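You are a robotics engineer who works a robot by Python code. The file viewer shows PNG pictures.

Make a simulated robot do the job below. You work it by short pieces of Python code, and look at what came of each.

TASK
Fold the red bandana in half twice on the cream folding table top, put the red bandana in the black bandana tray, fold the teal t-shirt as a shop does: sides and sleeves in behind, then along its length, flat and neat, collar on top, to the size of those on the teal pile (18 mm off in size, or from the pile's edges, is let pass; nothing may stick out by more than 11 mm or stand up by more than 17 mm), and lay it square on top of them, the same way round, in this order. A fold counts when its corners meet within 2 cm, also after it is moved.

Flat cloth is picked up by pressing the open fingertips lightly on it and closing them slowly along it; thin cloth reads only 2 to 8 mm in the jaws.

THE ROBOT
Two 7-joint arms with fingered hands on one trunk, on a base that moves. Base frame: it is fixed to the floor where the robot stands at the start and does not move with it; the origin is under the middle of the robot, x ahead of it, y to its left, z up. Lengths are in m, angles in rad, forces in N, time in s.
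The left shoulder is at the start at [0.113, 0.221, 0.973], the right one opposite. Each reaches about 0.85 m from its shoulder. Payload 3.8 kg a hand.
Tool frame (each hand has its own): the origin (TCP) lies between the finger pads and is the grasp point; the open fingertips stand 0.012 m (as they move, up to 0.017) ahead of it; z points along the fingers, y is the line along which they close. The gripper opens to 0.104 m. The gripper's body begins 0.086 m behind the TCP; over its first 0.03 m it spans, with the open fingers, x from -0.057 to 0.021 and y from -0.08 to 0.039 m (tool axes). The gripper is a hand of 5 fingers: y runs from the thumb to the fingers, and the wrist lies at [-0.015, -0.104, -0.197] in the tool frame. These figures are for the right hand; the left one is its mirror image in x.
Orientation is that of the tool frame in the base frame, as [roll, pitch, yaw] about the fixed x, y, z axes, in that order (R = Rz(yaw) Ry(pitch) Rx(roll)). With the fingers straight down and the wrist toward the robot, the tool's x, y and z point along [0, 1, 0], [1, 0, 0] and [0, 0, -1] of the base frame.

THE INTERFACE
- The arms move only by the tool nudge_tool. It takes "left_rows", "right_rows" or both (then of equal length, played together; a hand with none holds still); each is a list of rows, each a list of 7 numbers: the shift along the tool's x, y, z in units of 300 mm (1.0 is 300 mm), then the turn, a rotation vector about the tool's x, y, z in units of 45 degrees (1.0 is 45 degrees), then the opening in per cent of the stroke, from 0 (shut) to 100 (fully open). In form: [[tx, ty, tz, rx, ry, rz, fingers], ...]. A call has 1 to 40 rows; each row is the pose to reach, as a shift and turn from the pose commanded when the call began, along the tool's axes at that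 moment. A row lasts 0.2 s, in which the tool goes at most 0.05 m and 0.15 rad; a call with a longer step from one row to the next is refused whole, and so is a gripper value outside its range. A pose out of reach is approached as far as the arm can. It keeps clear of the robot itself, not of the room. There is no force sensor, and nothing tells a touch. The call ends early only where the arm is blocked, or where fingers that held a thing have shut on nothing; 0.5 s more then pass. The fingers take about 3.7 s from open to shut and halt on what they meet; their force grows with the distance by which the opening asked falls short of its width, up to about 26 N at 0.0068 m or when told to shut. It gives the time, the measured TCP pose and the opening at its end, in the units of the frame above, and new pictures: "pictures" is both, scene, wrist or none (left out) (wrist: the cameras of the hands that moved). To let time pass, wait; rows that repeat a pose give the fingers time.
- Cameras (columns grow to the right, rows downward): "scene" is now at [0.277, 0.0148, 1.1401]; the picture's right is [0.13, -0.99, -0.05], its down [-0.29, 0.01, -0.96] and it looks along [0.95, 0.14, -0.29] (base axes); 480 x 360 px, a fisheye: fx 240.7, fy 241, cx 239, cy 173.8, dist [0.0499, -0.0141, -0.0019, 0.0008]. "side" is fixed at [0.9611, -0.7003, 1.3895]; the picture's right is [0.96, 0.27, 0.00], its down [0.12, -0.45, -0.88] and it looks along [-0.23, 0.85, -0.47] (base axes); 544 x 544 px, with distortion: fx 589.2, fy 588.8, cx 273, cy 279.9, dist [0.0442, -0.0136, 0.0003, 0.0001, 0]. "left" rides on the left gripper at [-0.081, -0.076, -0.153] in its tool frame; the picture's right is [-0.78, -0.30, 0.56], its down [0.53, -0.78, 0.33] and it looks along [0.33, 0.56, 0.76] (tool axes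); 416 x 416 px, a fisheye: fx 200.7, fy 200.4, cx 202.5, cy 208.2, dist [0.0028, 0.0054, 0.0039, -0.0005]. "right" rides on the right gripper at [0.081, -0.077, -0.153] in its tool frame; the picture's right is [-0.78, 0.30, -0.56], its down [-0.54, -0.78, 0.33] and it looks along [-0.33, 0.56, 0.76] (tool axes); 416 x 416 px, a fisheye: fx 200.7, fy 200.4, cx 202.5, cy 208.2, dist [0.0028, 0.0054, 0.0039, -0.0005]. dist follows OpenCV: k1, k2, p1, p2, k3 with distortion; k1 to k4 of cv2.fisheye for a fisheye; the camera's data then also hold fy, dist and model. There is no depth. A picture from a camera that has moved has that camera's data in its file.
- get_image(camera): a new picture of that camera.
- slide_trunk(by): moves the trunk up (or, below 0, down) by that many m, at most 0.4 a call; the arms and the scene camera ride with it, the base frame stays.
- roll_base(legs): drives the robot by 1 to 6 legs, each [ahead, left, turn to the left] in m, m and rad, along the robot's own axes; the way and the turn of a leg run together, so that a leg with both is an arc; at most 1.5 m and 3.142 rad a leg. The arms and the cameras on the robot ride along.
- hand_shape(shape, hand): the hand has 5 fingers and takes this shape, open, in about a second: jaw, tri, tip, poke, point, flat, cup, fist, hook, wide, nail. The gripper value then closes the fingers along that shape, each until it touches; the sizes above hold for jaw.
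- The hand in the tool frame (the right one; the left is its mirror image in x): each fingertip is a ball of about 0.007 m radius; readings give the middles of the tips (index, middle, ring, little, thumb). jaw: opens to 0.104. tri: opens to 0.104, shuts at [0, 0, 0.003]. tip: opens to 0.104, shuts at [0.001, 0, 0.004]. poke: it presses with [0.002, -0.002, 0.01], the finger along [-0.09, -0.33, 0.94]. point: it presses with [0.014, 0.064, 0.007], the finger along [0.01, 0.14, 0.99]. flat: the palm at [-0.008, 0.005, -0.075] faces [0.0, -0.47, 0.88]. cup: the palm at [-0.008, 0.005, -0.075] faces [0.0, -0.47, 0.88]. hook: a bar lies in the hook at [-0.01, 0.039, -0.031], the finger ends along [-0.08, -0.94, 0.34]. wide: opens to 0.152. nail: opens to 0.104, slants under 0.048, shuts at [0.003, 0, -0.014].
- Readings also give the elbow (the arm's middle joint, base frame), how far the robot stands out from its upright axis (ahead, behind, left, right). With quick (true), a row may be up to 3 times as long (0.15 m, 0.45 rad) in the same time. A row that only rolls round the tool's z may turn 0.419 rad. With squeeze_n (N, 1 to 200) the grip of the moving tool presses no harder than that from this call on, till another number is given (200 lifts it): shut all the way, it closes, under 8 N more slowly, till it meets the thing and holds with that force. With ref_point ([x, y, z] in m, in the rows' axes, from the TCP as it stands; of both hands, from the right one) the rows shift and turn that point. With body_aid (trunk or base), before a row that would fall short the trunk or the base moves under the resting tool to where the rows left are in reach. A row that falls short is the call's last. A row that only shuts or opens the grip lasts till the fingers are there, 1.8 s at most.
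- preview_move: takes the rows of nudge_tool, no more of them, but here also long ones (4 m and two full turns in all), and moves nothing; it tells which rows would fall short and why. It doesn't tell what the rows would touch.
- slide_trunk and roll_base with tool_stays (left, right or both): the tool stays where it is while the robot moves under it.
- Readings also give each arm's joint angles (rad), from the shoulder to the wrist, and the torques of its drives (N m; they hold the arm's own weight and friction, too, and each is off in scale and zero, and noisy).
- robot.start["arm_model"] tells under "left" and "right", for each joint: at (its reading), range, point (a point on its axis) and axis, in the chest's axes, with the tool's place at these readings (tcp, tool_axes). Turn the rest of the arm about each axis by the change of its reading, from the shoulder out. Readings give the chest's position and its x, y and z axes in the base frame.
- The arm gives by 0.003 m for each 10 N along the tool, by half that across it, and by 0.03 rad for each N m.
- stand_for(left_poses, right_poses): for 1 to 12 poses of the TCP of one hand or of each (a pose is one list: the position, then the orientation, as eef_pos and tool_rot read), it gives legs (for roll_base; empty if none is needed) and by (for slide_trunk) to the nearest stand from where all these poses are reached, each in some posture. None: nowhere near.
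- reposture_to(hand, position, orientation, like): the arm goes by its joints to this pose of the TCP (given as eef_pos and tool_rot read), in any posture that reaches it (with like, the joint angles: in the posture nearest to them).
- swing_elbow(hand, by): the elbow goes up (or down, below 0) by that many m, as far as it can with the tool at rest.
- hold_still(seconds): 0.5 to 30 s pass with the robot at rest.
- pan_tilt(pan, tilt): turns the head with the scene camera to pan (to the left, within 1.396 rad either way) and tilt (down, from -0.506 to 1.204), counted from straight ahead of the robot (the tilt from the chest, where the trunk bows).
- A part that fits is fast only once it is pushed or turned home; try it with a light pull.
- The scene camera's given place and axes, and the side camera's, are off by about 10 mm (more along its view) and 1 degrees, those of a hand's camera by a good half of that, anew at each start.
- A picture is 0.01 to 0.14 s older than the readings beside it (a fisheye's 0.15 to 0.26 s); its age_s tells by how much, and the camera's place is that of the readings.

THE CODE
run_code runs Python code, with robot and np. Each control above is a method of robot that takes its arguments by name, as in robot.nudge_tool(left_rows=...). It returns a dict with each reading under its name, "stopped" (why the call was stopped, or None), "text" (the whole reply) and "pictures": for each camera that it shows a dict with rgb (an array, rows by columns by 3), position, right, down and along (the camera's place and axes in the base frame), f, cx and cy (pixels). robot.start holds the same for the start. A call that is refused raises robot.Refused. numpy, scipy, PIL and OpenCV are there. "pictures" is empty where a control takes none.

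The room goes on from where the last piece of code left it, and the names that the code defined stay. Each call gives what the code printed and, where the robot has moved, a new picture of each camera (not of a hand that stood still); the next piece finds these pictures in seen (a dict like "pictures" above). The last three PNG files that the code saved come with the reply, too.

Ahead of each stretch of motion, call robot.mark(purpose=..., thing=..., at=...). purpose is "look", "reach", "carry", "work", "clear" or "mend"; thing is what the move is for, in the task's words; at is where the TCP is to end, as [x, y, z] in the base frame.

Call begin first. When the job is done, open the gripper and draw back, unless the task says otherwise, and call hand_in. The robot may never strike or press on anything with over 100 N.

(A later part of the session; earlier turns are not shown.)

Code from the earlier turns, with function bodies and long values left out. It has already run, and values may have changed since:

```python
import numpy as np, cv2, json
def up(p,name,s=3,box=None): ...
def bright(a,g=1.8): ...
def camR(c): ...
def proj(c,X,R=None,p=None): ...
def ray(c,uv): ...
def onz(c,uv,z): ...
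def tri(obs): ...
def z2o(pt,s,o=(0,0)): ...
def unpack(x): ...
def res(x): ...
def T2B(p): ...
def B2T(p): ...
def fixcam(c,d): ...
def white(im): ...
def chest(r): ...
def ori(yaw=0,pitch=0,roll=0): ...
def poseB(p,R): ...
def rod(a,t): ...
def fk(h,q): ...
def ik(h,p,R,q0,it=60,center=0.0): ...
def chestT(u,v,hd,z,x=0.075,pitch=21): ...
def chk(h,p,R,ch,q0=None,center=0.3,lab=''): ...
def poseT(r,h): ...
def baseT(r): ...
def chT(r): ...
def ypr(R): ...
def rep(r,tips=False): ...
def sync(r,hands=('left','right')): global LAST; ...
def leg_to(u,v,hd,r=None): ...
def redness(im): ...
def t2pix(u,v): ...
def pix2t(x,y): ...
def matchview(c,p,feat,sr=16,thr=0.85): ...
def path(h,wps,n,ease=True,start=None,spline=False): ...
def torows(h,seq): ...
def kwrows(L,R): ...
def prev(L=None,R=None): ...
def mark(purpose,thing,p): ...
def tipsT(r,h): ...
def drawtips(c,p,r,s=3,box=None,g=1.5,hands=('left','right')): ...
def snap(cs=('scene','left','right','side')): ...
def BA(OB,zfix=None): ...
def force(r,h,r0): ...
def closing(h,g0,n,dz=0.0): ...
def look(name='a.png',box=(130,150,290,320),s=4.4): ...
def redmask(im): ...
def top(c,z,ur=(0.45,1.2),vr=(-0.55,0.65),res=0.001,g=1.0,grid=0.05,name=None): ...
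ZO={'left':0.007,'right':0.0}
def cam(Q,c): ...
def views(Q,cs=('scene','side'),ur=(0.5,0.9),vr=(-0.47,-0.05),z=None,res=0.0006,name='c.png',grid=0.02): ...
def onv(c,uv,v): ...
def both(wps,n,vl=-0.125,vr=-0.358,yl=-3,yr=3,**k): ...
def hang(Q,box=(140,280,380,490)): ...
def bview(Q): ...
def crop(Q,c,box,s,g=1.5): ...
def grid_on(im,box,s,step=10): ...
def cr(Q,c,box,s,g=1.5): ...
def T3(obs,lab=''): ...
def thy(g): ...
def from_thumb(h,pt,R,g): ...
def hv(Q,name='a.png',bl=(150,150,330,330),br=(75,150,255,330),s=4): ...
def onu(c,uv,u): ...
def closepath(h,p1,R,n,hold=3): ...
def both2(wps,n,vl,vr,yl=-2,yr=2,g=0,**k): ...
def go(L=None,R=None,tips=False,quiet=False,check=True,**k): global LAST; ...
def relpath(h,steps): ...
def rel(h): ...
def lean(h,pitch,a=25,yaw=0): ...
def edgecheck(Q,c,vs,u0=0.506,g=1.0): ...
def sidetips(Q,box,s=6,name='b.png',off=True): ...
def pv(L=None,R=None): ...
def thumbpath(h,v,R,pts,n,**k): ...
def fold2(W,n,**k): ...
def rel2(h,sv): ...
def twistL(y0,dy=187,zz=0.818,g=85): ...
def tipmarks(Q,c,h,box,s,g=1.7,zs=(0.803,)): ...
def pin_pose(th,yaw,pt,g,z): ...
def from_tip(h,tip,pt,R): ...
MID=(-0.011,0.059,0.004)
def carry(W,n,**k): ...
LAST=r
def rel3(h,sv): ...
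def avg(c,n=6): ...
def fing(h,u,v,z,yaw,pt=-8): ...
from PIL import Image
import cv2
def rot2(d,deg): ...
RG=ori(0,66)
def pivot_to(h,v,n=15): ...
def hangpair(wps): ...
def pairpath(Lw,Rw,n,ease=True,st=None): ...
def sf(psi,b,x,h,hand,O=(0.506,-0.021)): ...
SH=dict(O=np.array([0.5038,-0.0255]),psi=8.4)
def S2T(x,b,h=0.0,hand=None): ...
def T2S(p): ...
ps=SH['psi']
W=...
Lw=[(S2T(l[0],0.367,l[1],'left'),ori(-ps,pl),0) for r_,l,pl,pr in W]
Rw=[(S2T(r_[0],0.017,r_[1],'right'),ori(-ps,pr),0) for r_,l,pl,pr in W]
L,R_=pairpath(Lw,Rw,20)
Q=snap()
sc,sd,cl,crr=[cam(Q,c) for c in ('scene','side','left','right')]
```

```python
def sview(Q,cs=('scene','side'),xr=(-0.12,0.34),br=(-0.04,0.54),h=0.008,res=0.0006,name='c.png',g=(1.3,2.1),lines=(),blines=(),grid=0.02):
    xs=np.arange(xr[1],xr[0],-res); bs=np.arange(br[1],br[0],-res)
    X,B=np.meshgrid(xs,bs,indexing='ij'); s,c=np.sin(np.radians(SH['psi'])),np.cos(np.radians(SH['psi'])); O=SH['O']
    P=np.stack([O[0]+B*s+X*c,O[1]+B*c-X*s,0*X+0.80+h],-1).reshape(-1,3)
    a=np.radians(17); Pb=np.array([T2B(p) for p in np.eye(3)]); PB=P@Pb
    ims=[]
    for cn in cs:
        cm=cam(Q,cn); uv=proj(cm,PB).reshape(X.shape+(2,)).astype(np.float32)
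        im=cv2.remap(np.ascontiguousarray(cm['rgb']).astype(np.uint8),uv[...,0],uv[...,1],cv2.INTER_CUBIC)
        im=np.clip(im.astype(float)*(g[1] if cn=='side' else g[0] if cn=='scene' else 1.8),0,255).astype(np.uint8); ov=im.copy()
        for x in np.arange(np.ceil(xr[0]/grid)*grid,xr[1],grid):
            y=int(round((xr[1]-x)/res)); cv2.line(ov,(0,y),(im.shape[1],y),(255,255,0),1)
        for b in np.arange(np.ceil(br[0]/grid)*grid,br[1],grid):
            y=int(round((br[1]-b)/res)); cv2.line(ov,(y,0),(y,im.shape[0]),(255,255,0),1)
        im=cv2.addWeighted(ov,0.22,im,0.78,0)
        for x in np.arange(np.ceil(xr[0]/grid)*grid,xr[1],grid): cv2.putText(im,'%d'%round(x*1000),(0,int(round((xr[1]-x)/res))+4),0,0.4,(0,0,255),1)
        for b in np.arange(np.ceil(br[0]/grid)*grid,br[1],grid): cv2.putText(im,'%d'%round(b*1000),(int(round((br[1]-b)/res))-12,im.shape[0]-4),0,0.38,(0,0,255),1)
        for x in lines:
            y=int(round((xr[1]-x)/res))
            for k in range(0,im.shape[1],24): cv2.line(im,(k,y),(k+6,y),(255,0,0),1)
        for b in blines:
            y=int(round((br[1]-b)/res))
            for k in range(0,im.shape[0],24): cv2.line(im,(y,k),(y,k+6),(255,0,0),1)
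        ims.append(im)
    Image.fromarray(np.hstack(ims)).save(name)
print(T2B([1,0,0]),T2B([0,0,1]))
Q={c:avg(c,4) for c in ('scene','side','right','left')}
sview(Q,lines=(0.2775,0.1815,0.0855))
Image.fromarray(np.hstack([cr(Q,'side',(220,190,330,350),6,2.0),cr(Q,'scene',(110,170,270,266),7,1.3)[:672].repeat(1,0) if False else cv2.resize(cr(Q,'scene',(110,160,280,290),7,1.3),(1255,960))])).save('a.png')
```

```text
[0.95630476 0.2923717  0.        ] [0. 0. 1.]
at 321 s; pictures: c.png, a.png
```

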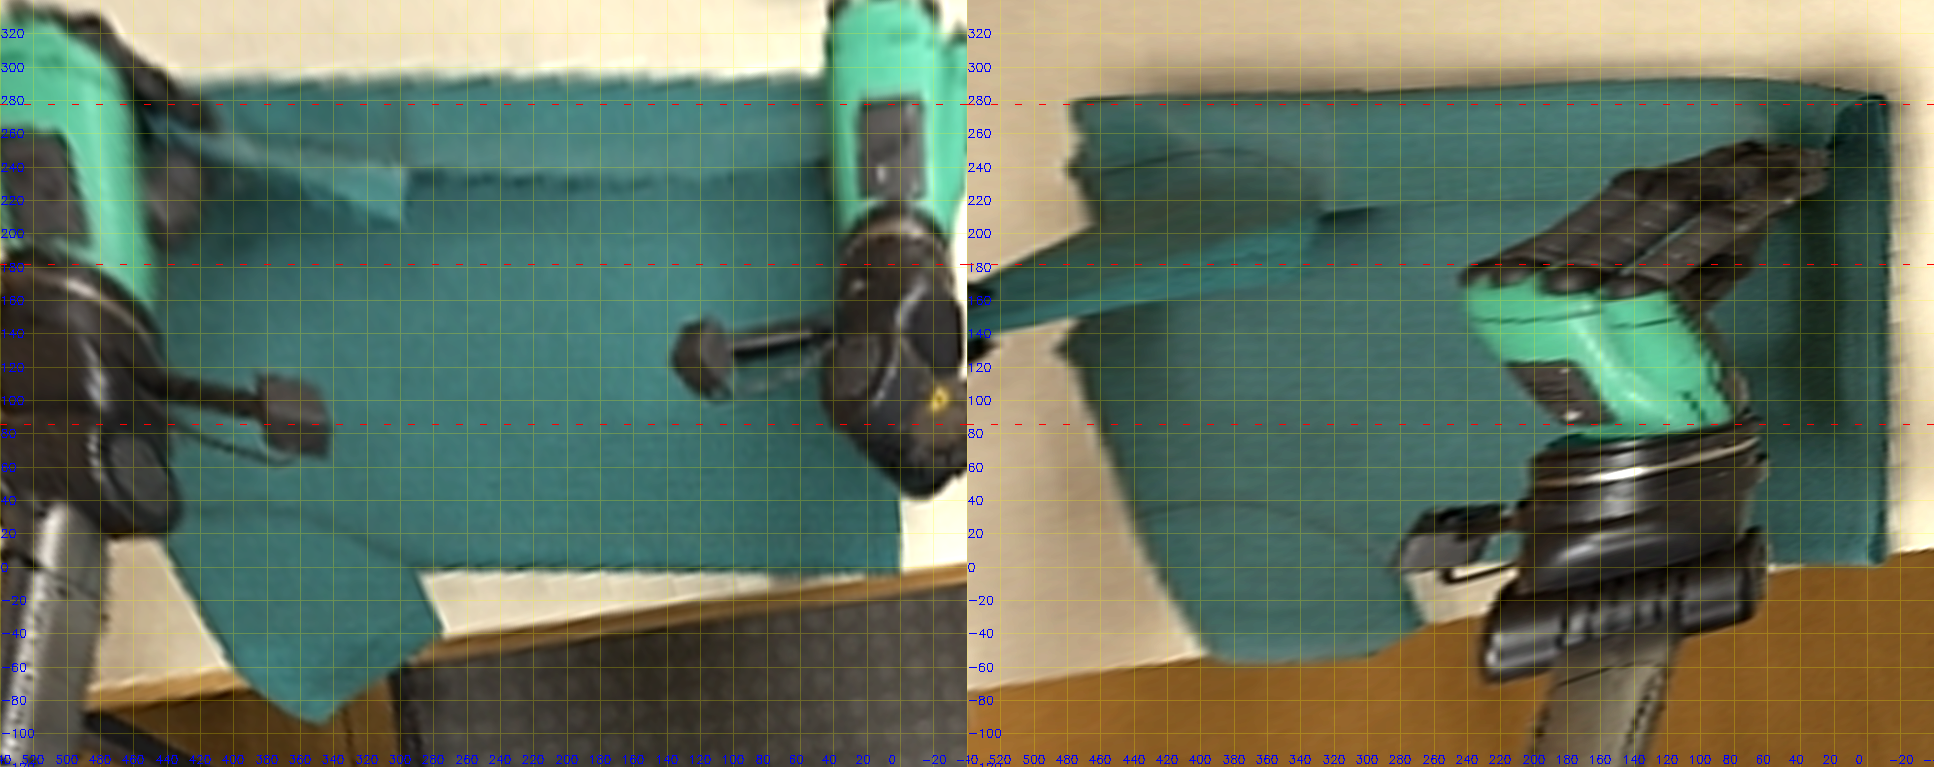

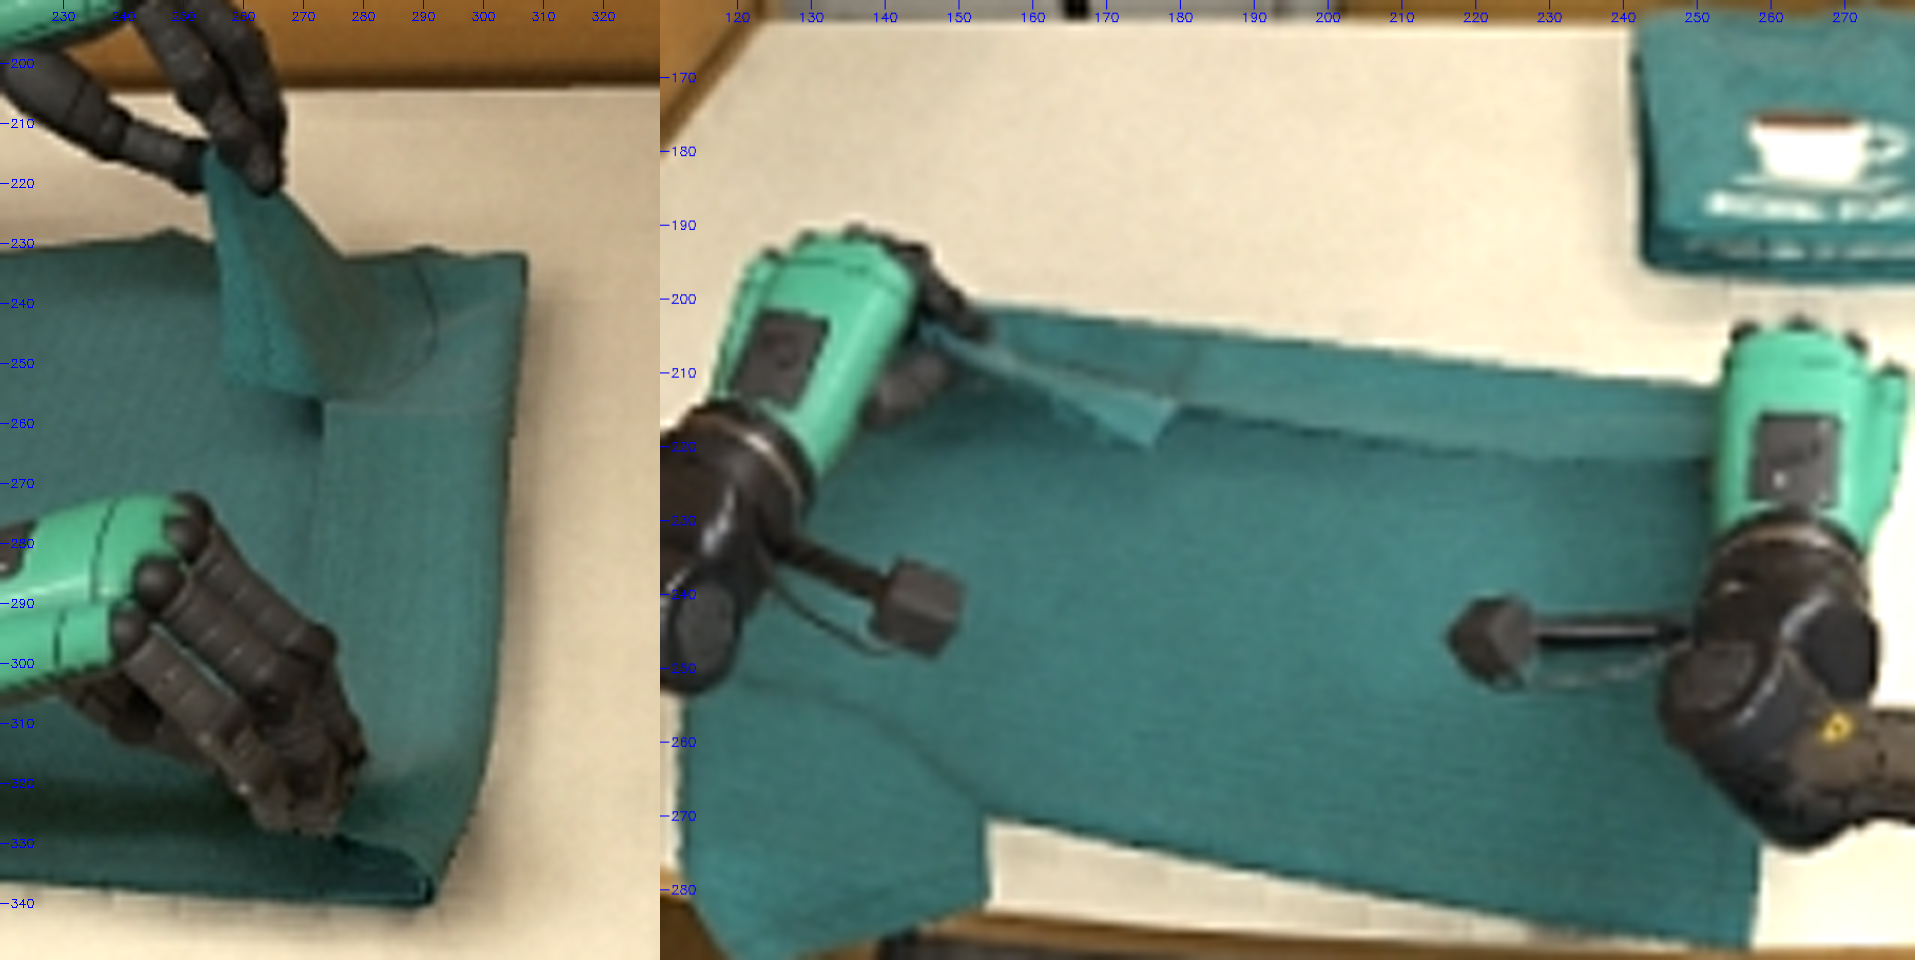

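```python
Lw=[(S2T(0.160,0.369,0.056,'left'),ori(-ps,50),0),(S2T(0.151,0.370,0.030,'left'),ori(-ps,50),0)]
Rw=[(S2T(0.233,0.016,0.035,'right'),ori(-ps,52),0),(S2T(0.226,0.016,0.028,'right'),ori(-ps,52),0)]
L,R_=pairpath(Lw,Rw,7)
r=go(L,R_)
Q={c:avg(c,3) for c in ('scene','side','right','left')}
sview(Q,lines=(0.2775,0.1815,0.0855))
Image.fromarray(np.hstack([cr(Q,'side',(200,190,330,350),6,2.0),cr(Q,'left',(150,150,390,390),4,1.8)])).save('a.png')
```

```text
t 323.1 stopped None base [ 0.045  0.007 -0.212] chest [0.034 0.009 1.227]
  left [0.7085 0.3189 0.8349] [-8.4 50.   0.2] dev [ 1.3  0.4 -2.1] gap 0.0 elb [0.19 0.39 1.01] q [ 0.46  0.64 -0.59  1.11  0.8   0.27 -0.02]
  right [ 0.7312 -0.0425  0.8265] [-8.5 51.9  0.1] dev [ 1.5  0.1 -1.5] gap 0.0 elb [ 0.32 -0.21  1.06] q [ 1.08  0.07 -1.88  0.78 -0.53 -1.11  2.27]
at 323 s; pictures: scene, right, left, side, c.png, a.png
```

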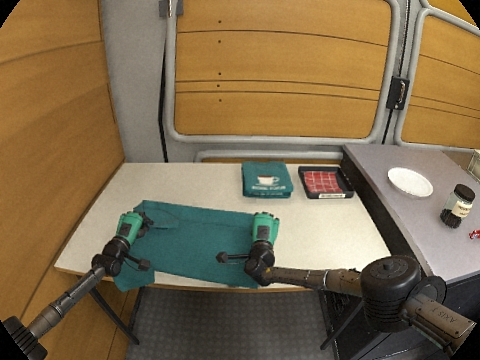

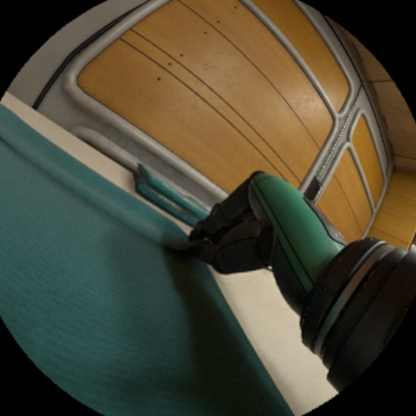

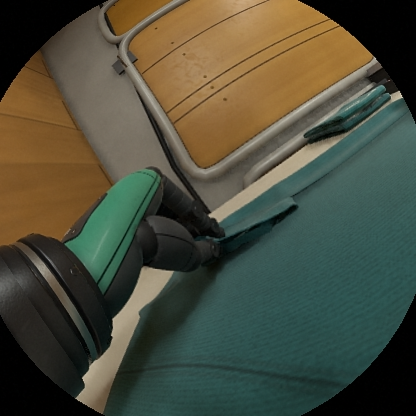

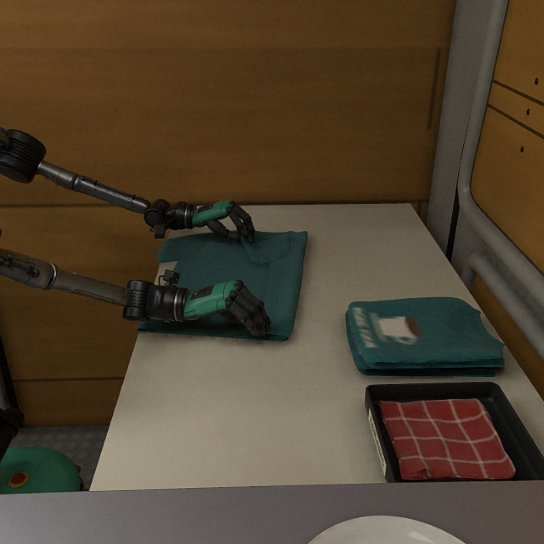

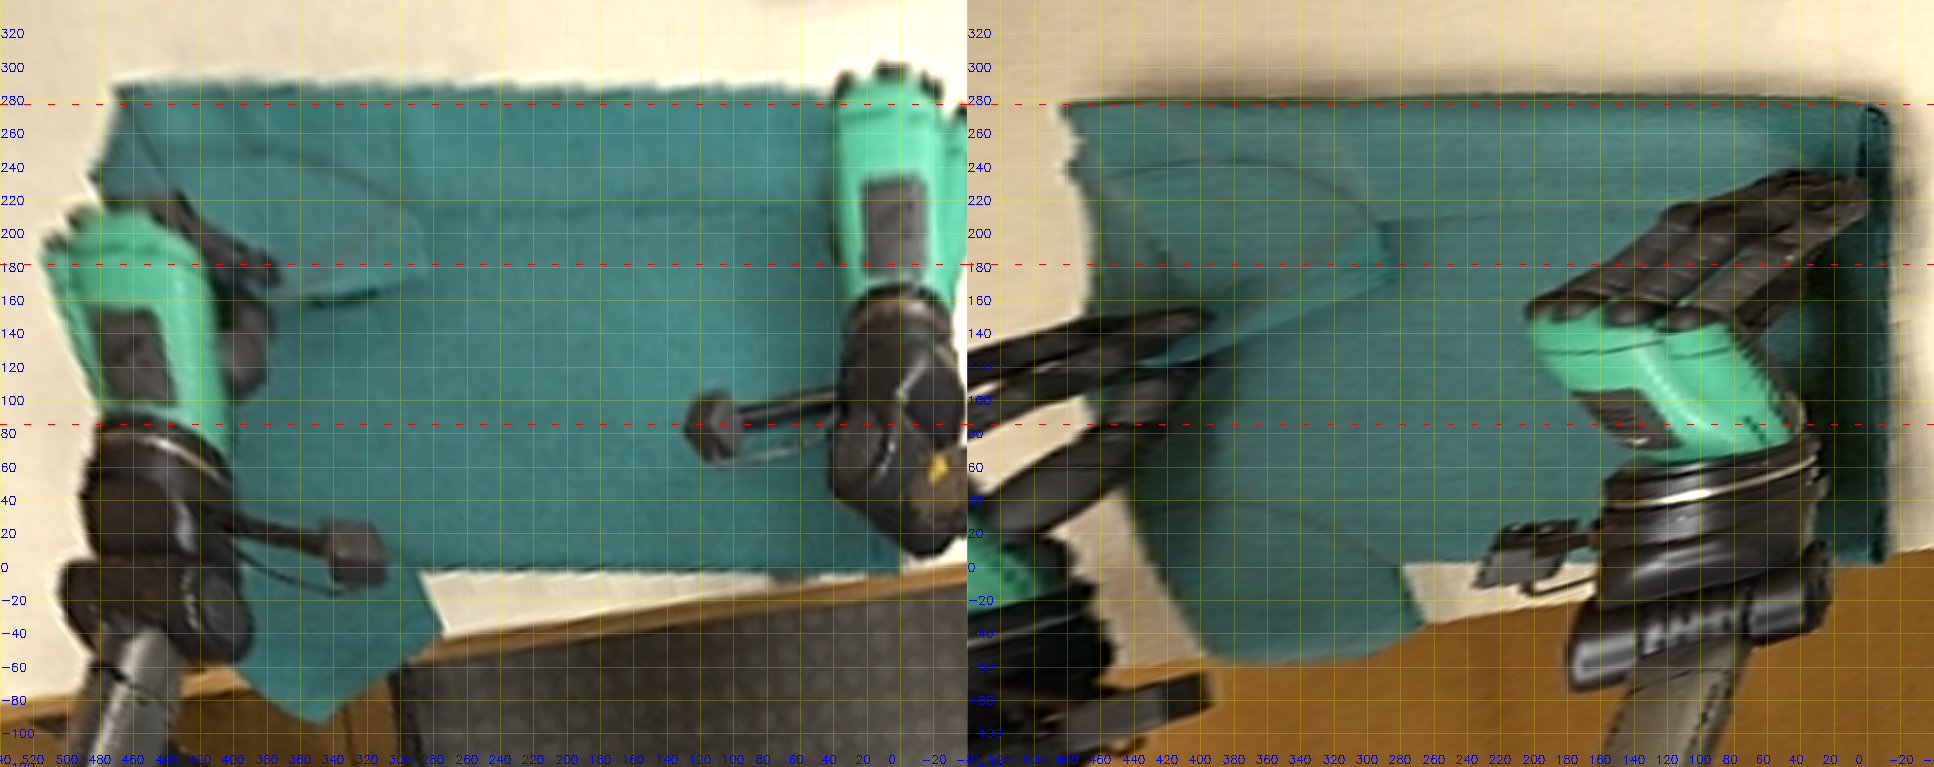

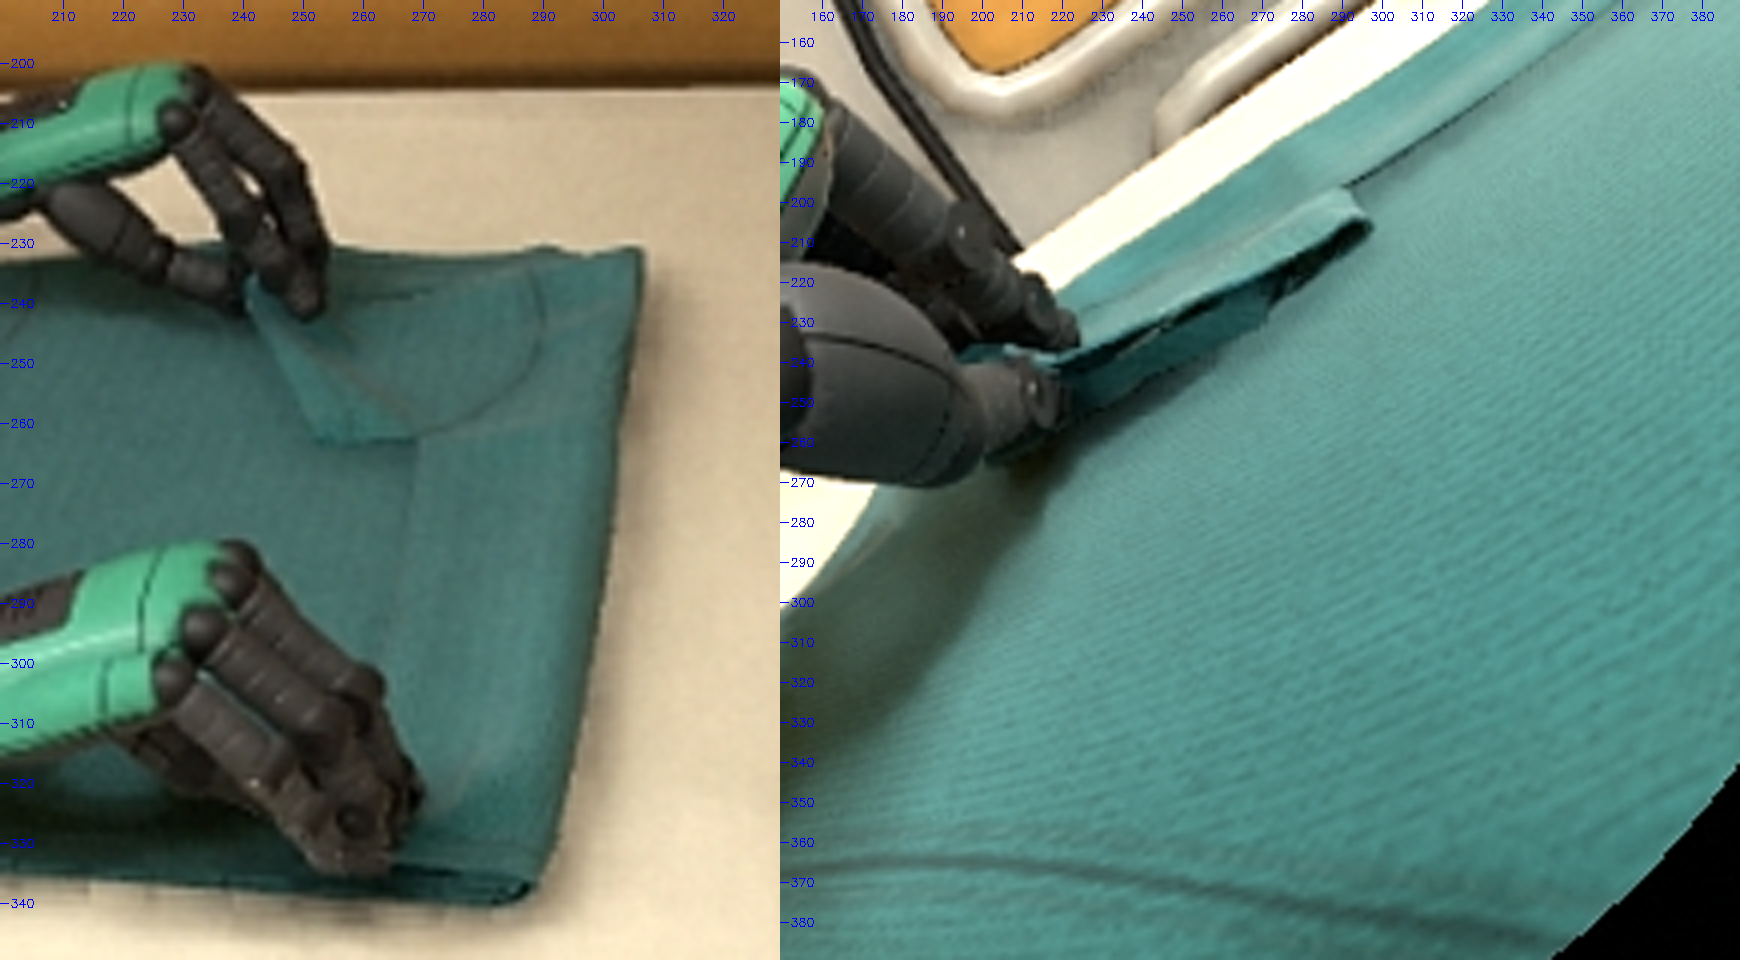

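```python
def thS(h,x,b,hh,R,g): return (from_thumb(h,S2T(x,b,hh),R,g),R,g)
def thT(h,u,v,z,R,g): return (from_thumb(h,(u,v,z),R,g),R,g)
def seq(h,segs):
    out=[]; st=None
    for wps,n,e in segs:
        s=path(h,wps,n,ease=e,start=st); out+=s; st=s[-1]
    return out
for h in ('left','right'): print(h,T2S(tipsT(LAST,h)[4]-[0,0,ZO[h]]))
Rl,Rr=ori(-ps,50),ori(-ps,52)
RP=ori(-8,64)
pr=S2T(0.058,0.030); print('press at',pr)
press=lambda u,v,z,R:(from_tip('right',MID,(u,v,z),R),R,100)
L=seq('left',[([thS('left',0.145,0.370,0.020,Rl,0)],1,False),([thS('left',0.143,0.370,0.019,Rl,30)],5,False),
   ([thS('left',0.085,0.370,0.021,Rl,45),thS('left',0.02,0.372,0.032,ori(-6,52),60),thT('left',0.462,0.362,0.81,ori(-3,58),75),thT('left',0.458,0.362,0.737,RG,84)],19,True)])
R_=seq('right',[([thS('right',0.219,0.016,0.018,Rr,0)],1,False),([thS('right',0.217,0.016,0.018,Rr,30)],5,False),
   ([thS('right',0.165,0.016,0.021,Rr,42),thS('right',0.06,0.022,0.034,ori(-8,53),62),thT('right',0.468,0.014,0.81,ori(-8,57),80),thT('right',0.472,0.014,0.735,RP,95),press(pr[0],pr[1],0.826,RP)],19,True)])
mark('clear','teal t-shirt',L[-1][0])
print(np.round([np.linalg.norm(b[0]-a[0]) for a,b in zip(R_,R_[1:])],3))
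r=go(L,R_,tips=True)
for h in ('left','right'): print(h,(tipsT(r,h)-np.array([0,0,ZO[h]])).round(4))
Q={c:avg(c,3) for c in ('scene','side','right','left')}
sview(Q,lines=(0.2775,0.1815,0.0855))
Image.fromarray(np.hstack([cr(Q,'side',(90,200,330,380),5,2.0),cr(Q,'right',(100,140,280,320),5,2.0)])).save('a.png')
```

```text
left [0.1504 0.3701 0.0204]
right [0.2246 0.0172 0.0174]
press at [ 0.56556029 -0.00429465  0.8       ]
[0.003 0.003 0.003 0.003 0.003 0.01  0.013 0.016 0.018 0.02  0.022 0.023
 0.023 0.026 0.032 0.029 0.018 0.01  0.025 0.024 0.011 0.014 0.016 0.014]
t 328.7 stopped None base [ 0.045  0.007 -0.212] chest [0.034 0.009 1.227]
  left [0.4775 0.362  0.7913] [-0.1 65.7  0. ] dev [ 1.2  0.  -1.1] gap 0.087 elb [0.   0.39 0.99] q [-0.35  0.6  -0.19  1.45  0.7   0.85 -0.12]
    tips [[-0.0062, 0.0515, 0.0037], [0.0107, 0.0501, 0.0038], [0.0283, 0.0507, 0.0014], [0.0434, 0.0513, -0.0165], [0.0014, -0.0519, 0.003]] tq [1.67, 8.06, 3.88, 4.27, 0.03, 1.0, -0.06]
  right [0.5389 0.0105 0.7744] [-7.9 64.  -0.3] dev [ 1.  -0.2 -0.3] gap 0.0981 elb [ 0.24 -0.21  0.98] q [ 0.7   0.09 -1.82  1.01 -1.01 -1.62  2.22]
    tips [[0.0057, 0.0566, 0.0032], [-0.0113, 0.0591, 0.0035], [-0.0272, 0.0602, -0.0001], [-0.0428, 0.0571, -0.0192], [-0.0002, -0.0589, 0.0024]] tq [11.68, -3.46, 3.28, 3.09, -0.61, -0.67, -0.06]
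left [[0.5021 0.3558 0.8297]
 [0.5016 0.3727 0.8284]
 [0.4997 0.3903 0.8299]
 [0.4836 0.4054 0.8378]
 [0.4589 0.3634 0.7358]]
right [[ 0.5672  0.0123  0.8238]
 [ 0.5661 -0.0047  0.826 ]
 [ 0.5612 -0.02    0.8286]
 [ 0.5406 -0.0329  0.8342]
 [ 0.5154  0.0135  0.7204]]
at 329 s; pictures: scene, right, left, side, c.png
```

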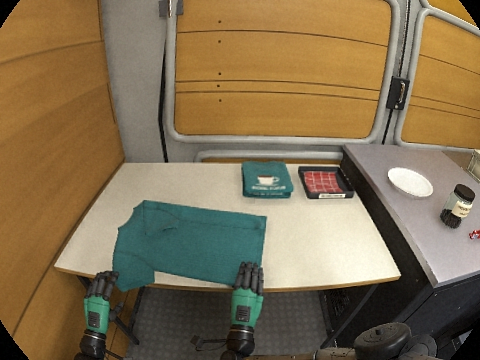

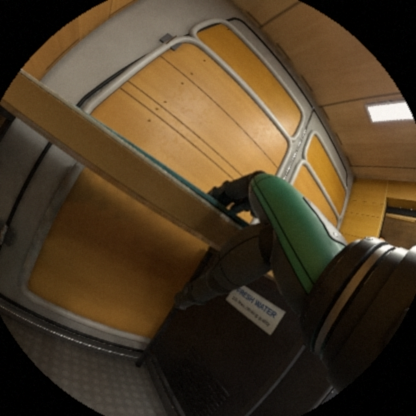

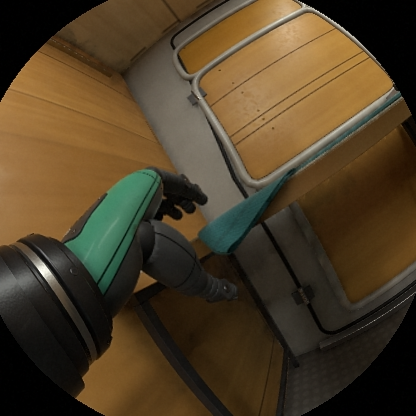

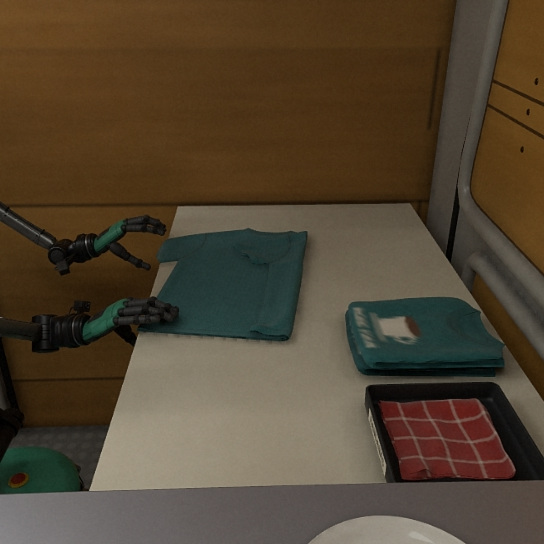

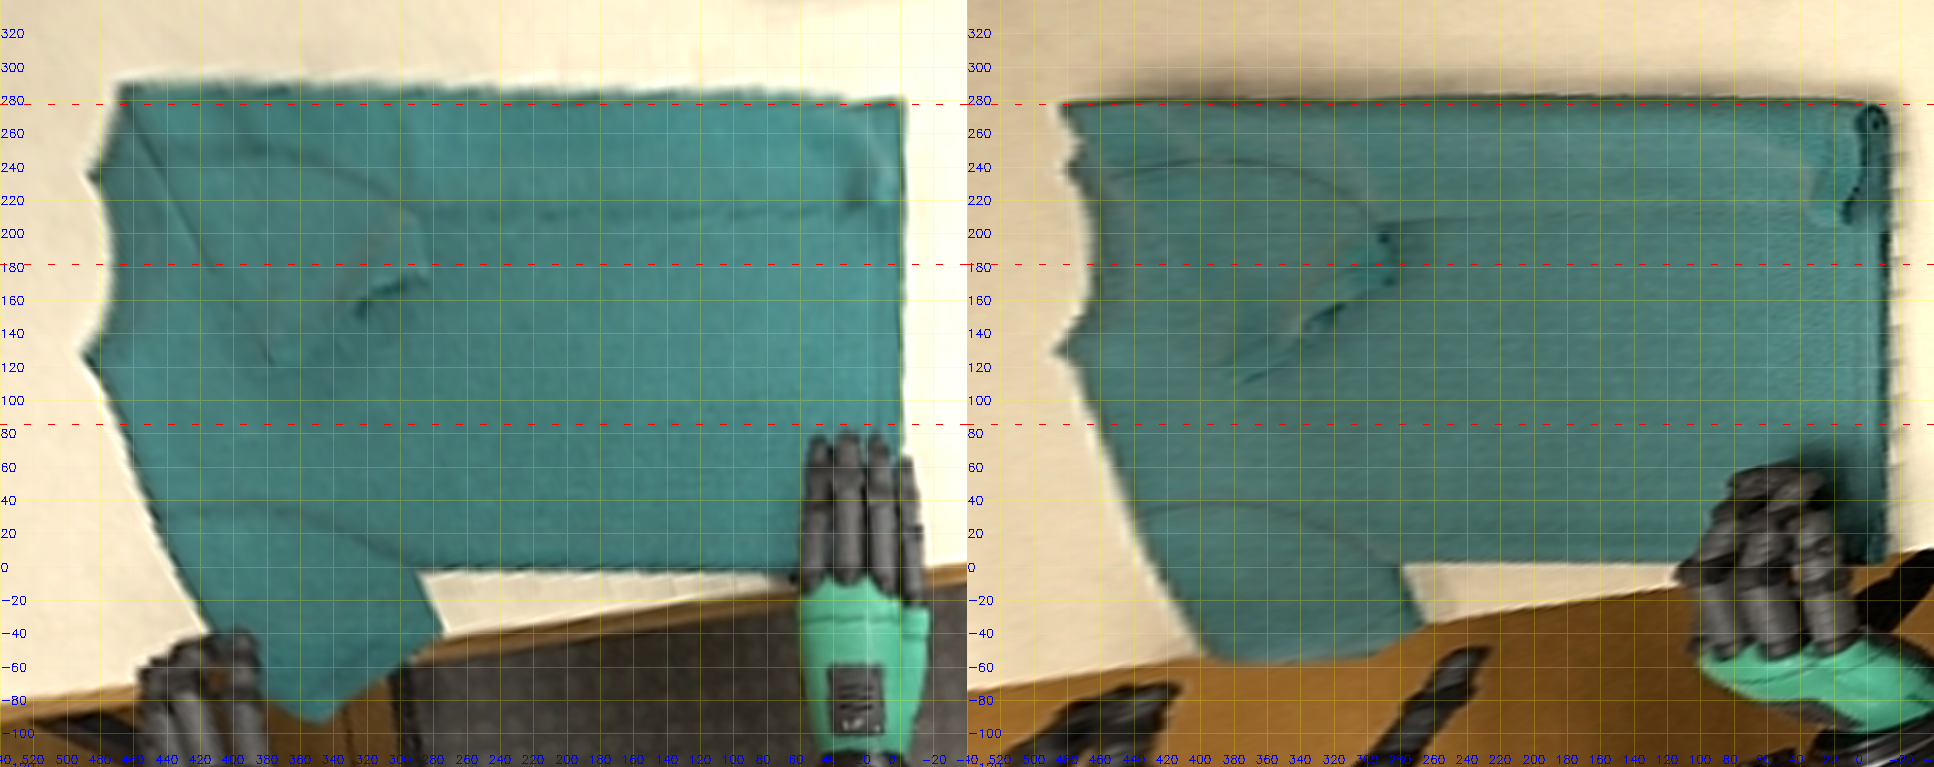

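```python
Image.fromarray(np.hstack([cr(Q,'side',(225,300,305,350),12,2.2),cr(Q,'side',(225,220,315,270),12,2.2)[:600]])).save('a.png')
sidetips(Q,(90,205,220,365),6)
```

```text
at 329 s; pictures: b.png
```

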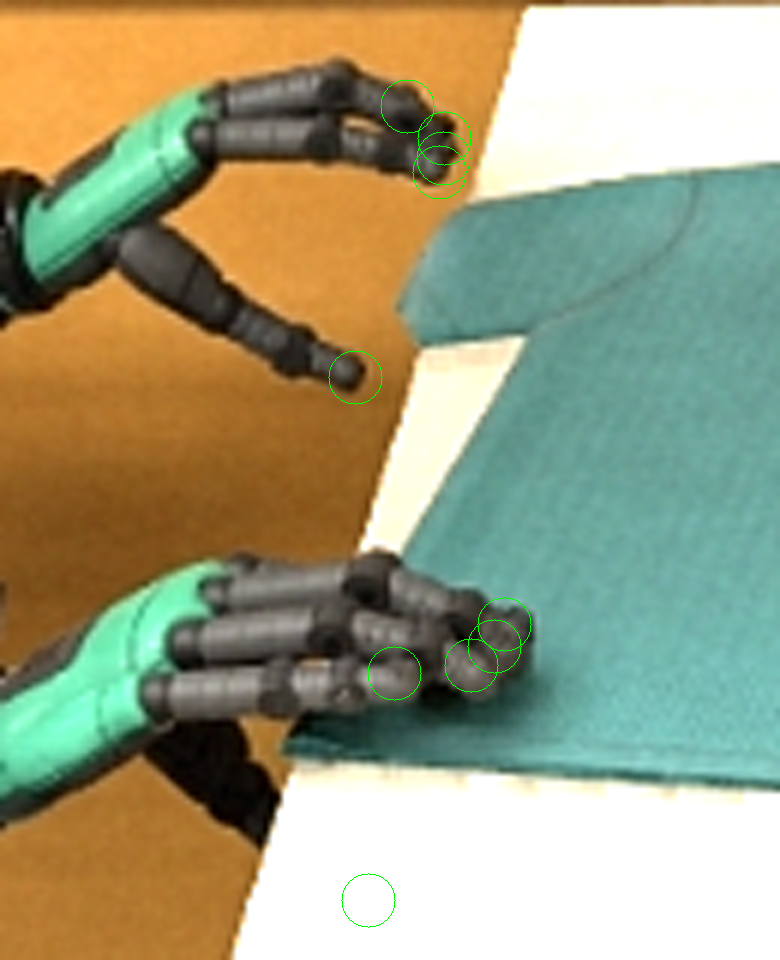

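```python
Image.fromarray(np.hstack([cr(Q,'side',(225,300,305,350),11,2.2),cr(Q,'side',(225,220,315,270),11,2.2)])).save('a.png')
```

```text
at 329 s; pictures: a.png
```

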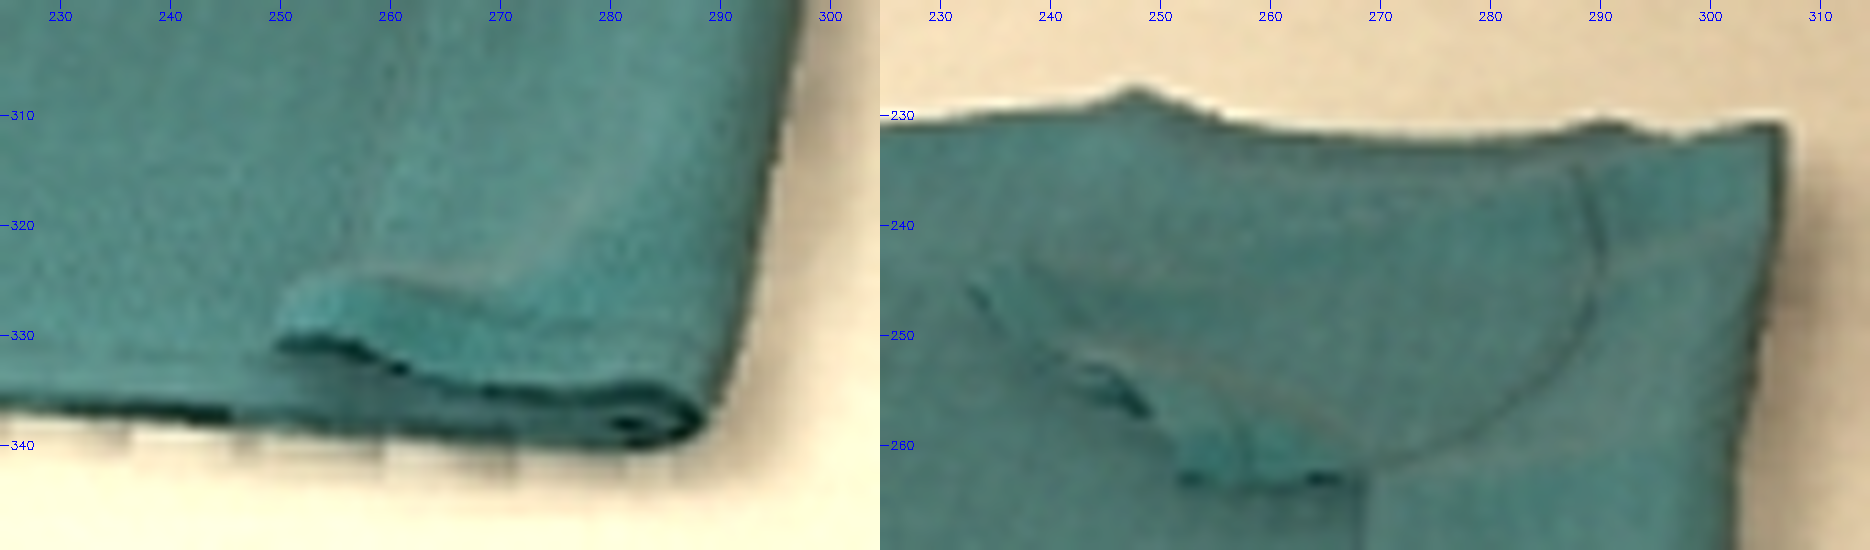

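```python
RP2=ori(-11,64)
R_=seq('right',[([press(pr[0],pr[1],0.8055,RP)],3,True),([press(pr[0]-0.037,pr[1],0.8055,RP2)],6,True)])
mark('work','teal t-shirt',R_[-1][0])
r=go(None,R_,tips=True)
for h in ('right',): print(h,(tipsT(r,h)-np.array([0,0,ZO[h]])).round(4))
Q={c:avg(c,2) for c in ('scene','side','right','left')}
views(Q,('scene','side'),ur=(0.44,0.90),vr=(-0.12,0.52),z=0.804,res=0.0007,grid=0.02)
hv(Q,bl=(140,140,320,320),br=(100,140,280,320),s=5)
sidetips(Q,(90,205,220,365),6)
```

```text
t 330.9 stopped None base [ 0.045  0.007 -0.212] chest [0.033 0.009 1.227]
  left [0.4766 0.3623 0.7914] [-0.2 65.6  0.1] dev [ 0.4  0.3 -1. ] gap 0.087 elb [0.   0.39 0.99] q [-0.35  0.6  -0.19  1.45  0.7   0.85 -0.12]
    tips [[-0.0062, 0.0515, 0.0037], [0.0107, 0.0501, 0.0038], [0.0283, 0.0507, 0.0014], [0.0434, 0.0513, -0.0165], [0.0014, -0.0519, 0.003]] tq [1.95, 7.52, 3.54, 4.16, -0.01, 1.09, 0.0]
  right [0.5038 0.0129 0.7575] [-11.   64.3   0.1] dev [2.  0.7 3.3] gap 0.0991 elb [ 0.22 -0.2   0.97] q [ 0.61  0.04 -1.82  0.96 -1.04 -1.7   2.23]
    tips [[0.0067, 0.0595, 0.0022], [-0.0109, 0.0602, 0.0037], [-0.0277, 0.0592, -0.0002], [-0.0428, 0.0571, -0.0192], [-0.0002, -0.0589, 0.0024]] tq [3.72, -3.21, 0.04, 2.46, 1.03, 1.24, -0.21]
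right [[ 0.5323  0.0141  0.8102]
 [ 0.5306 -0.0035  0.8101]
 [ 0.5235 -0.0192  0.8109]
 [ 0.503  -0.0306  0.8172]
 [ 0.4808  0.0172  0.7034]]
at 332 s; pictures: scene, right, side, c.png, a.png, b.png
```

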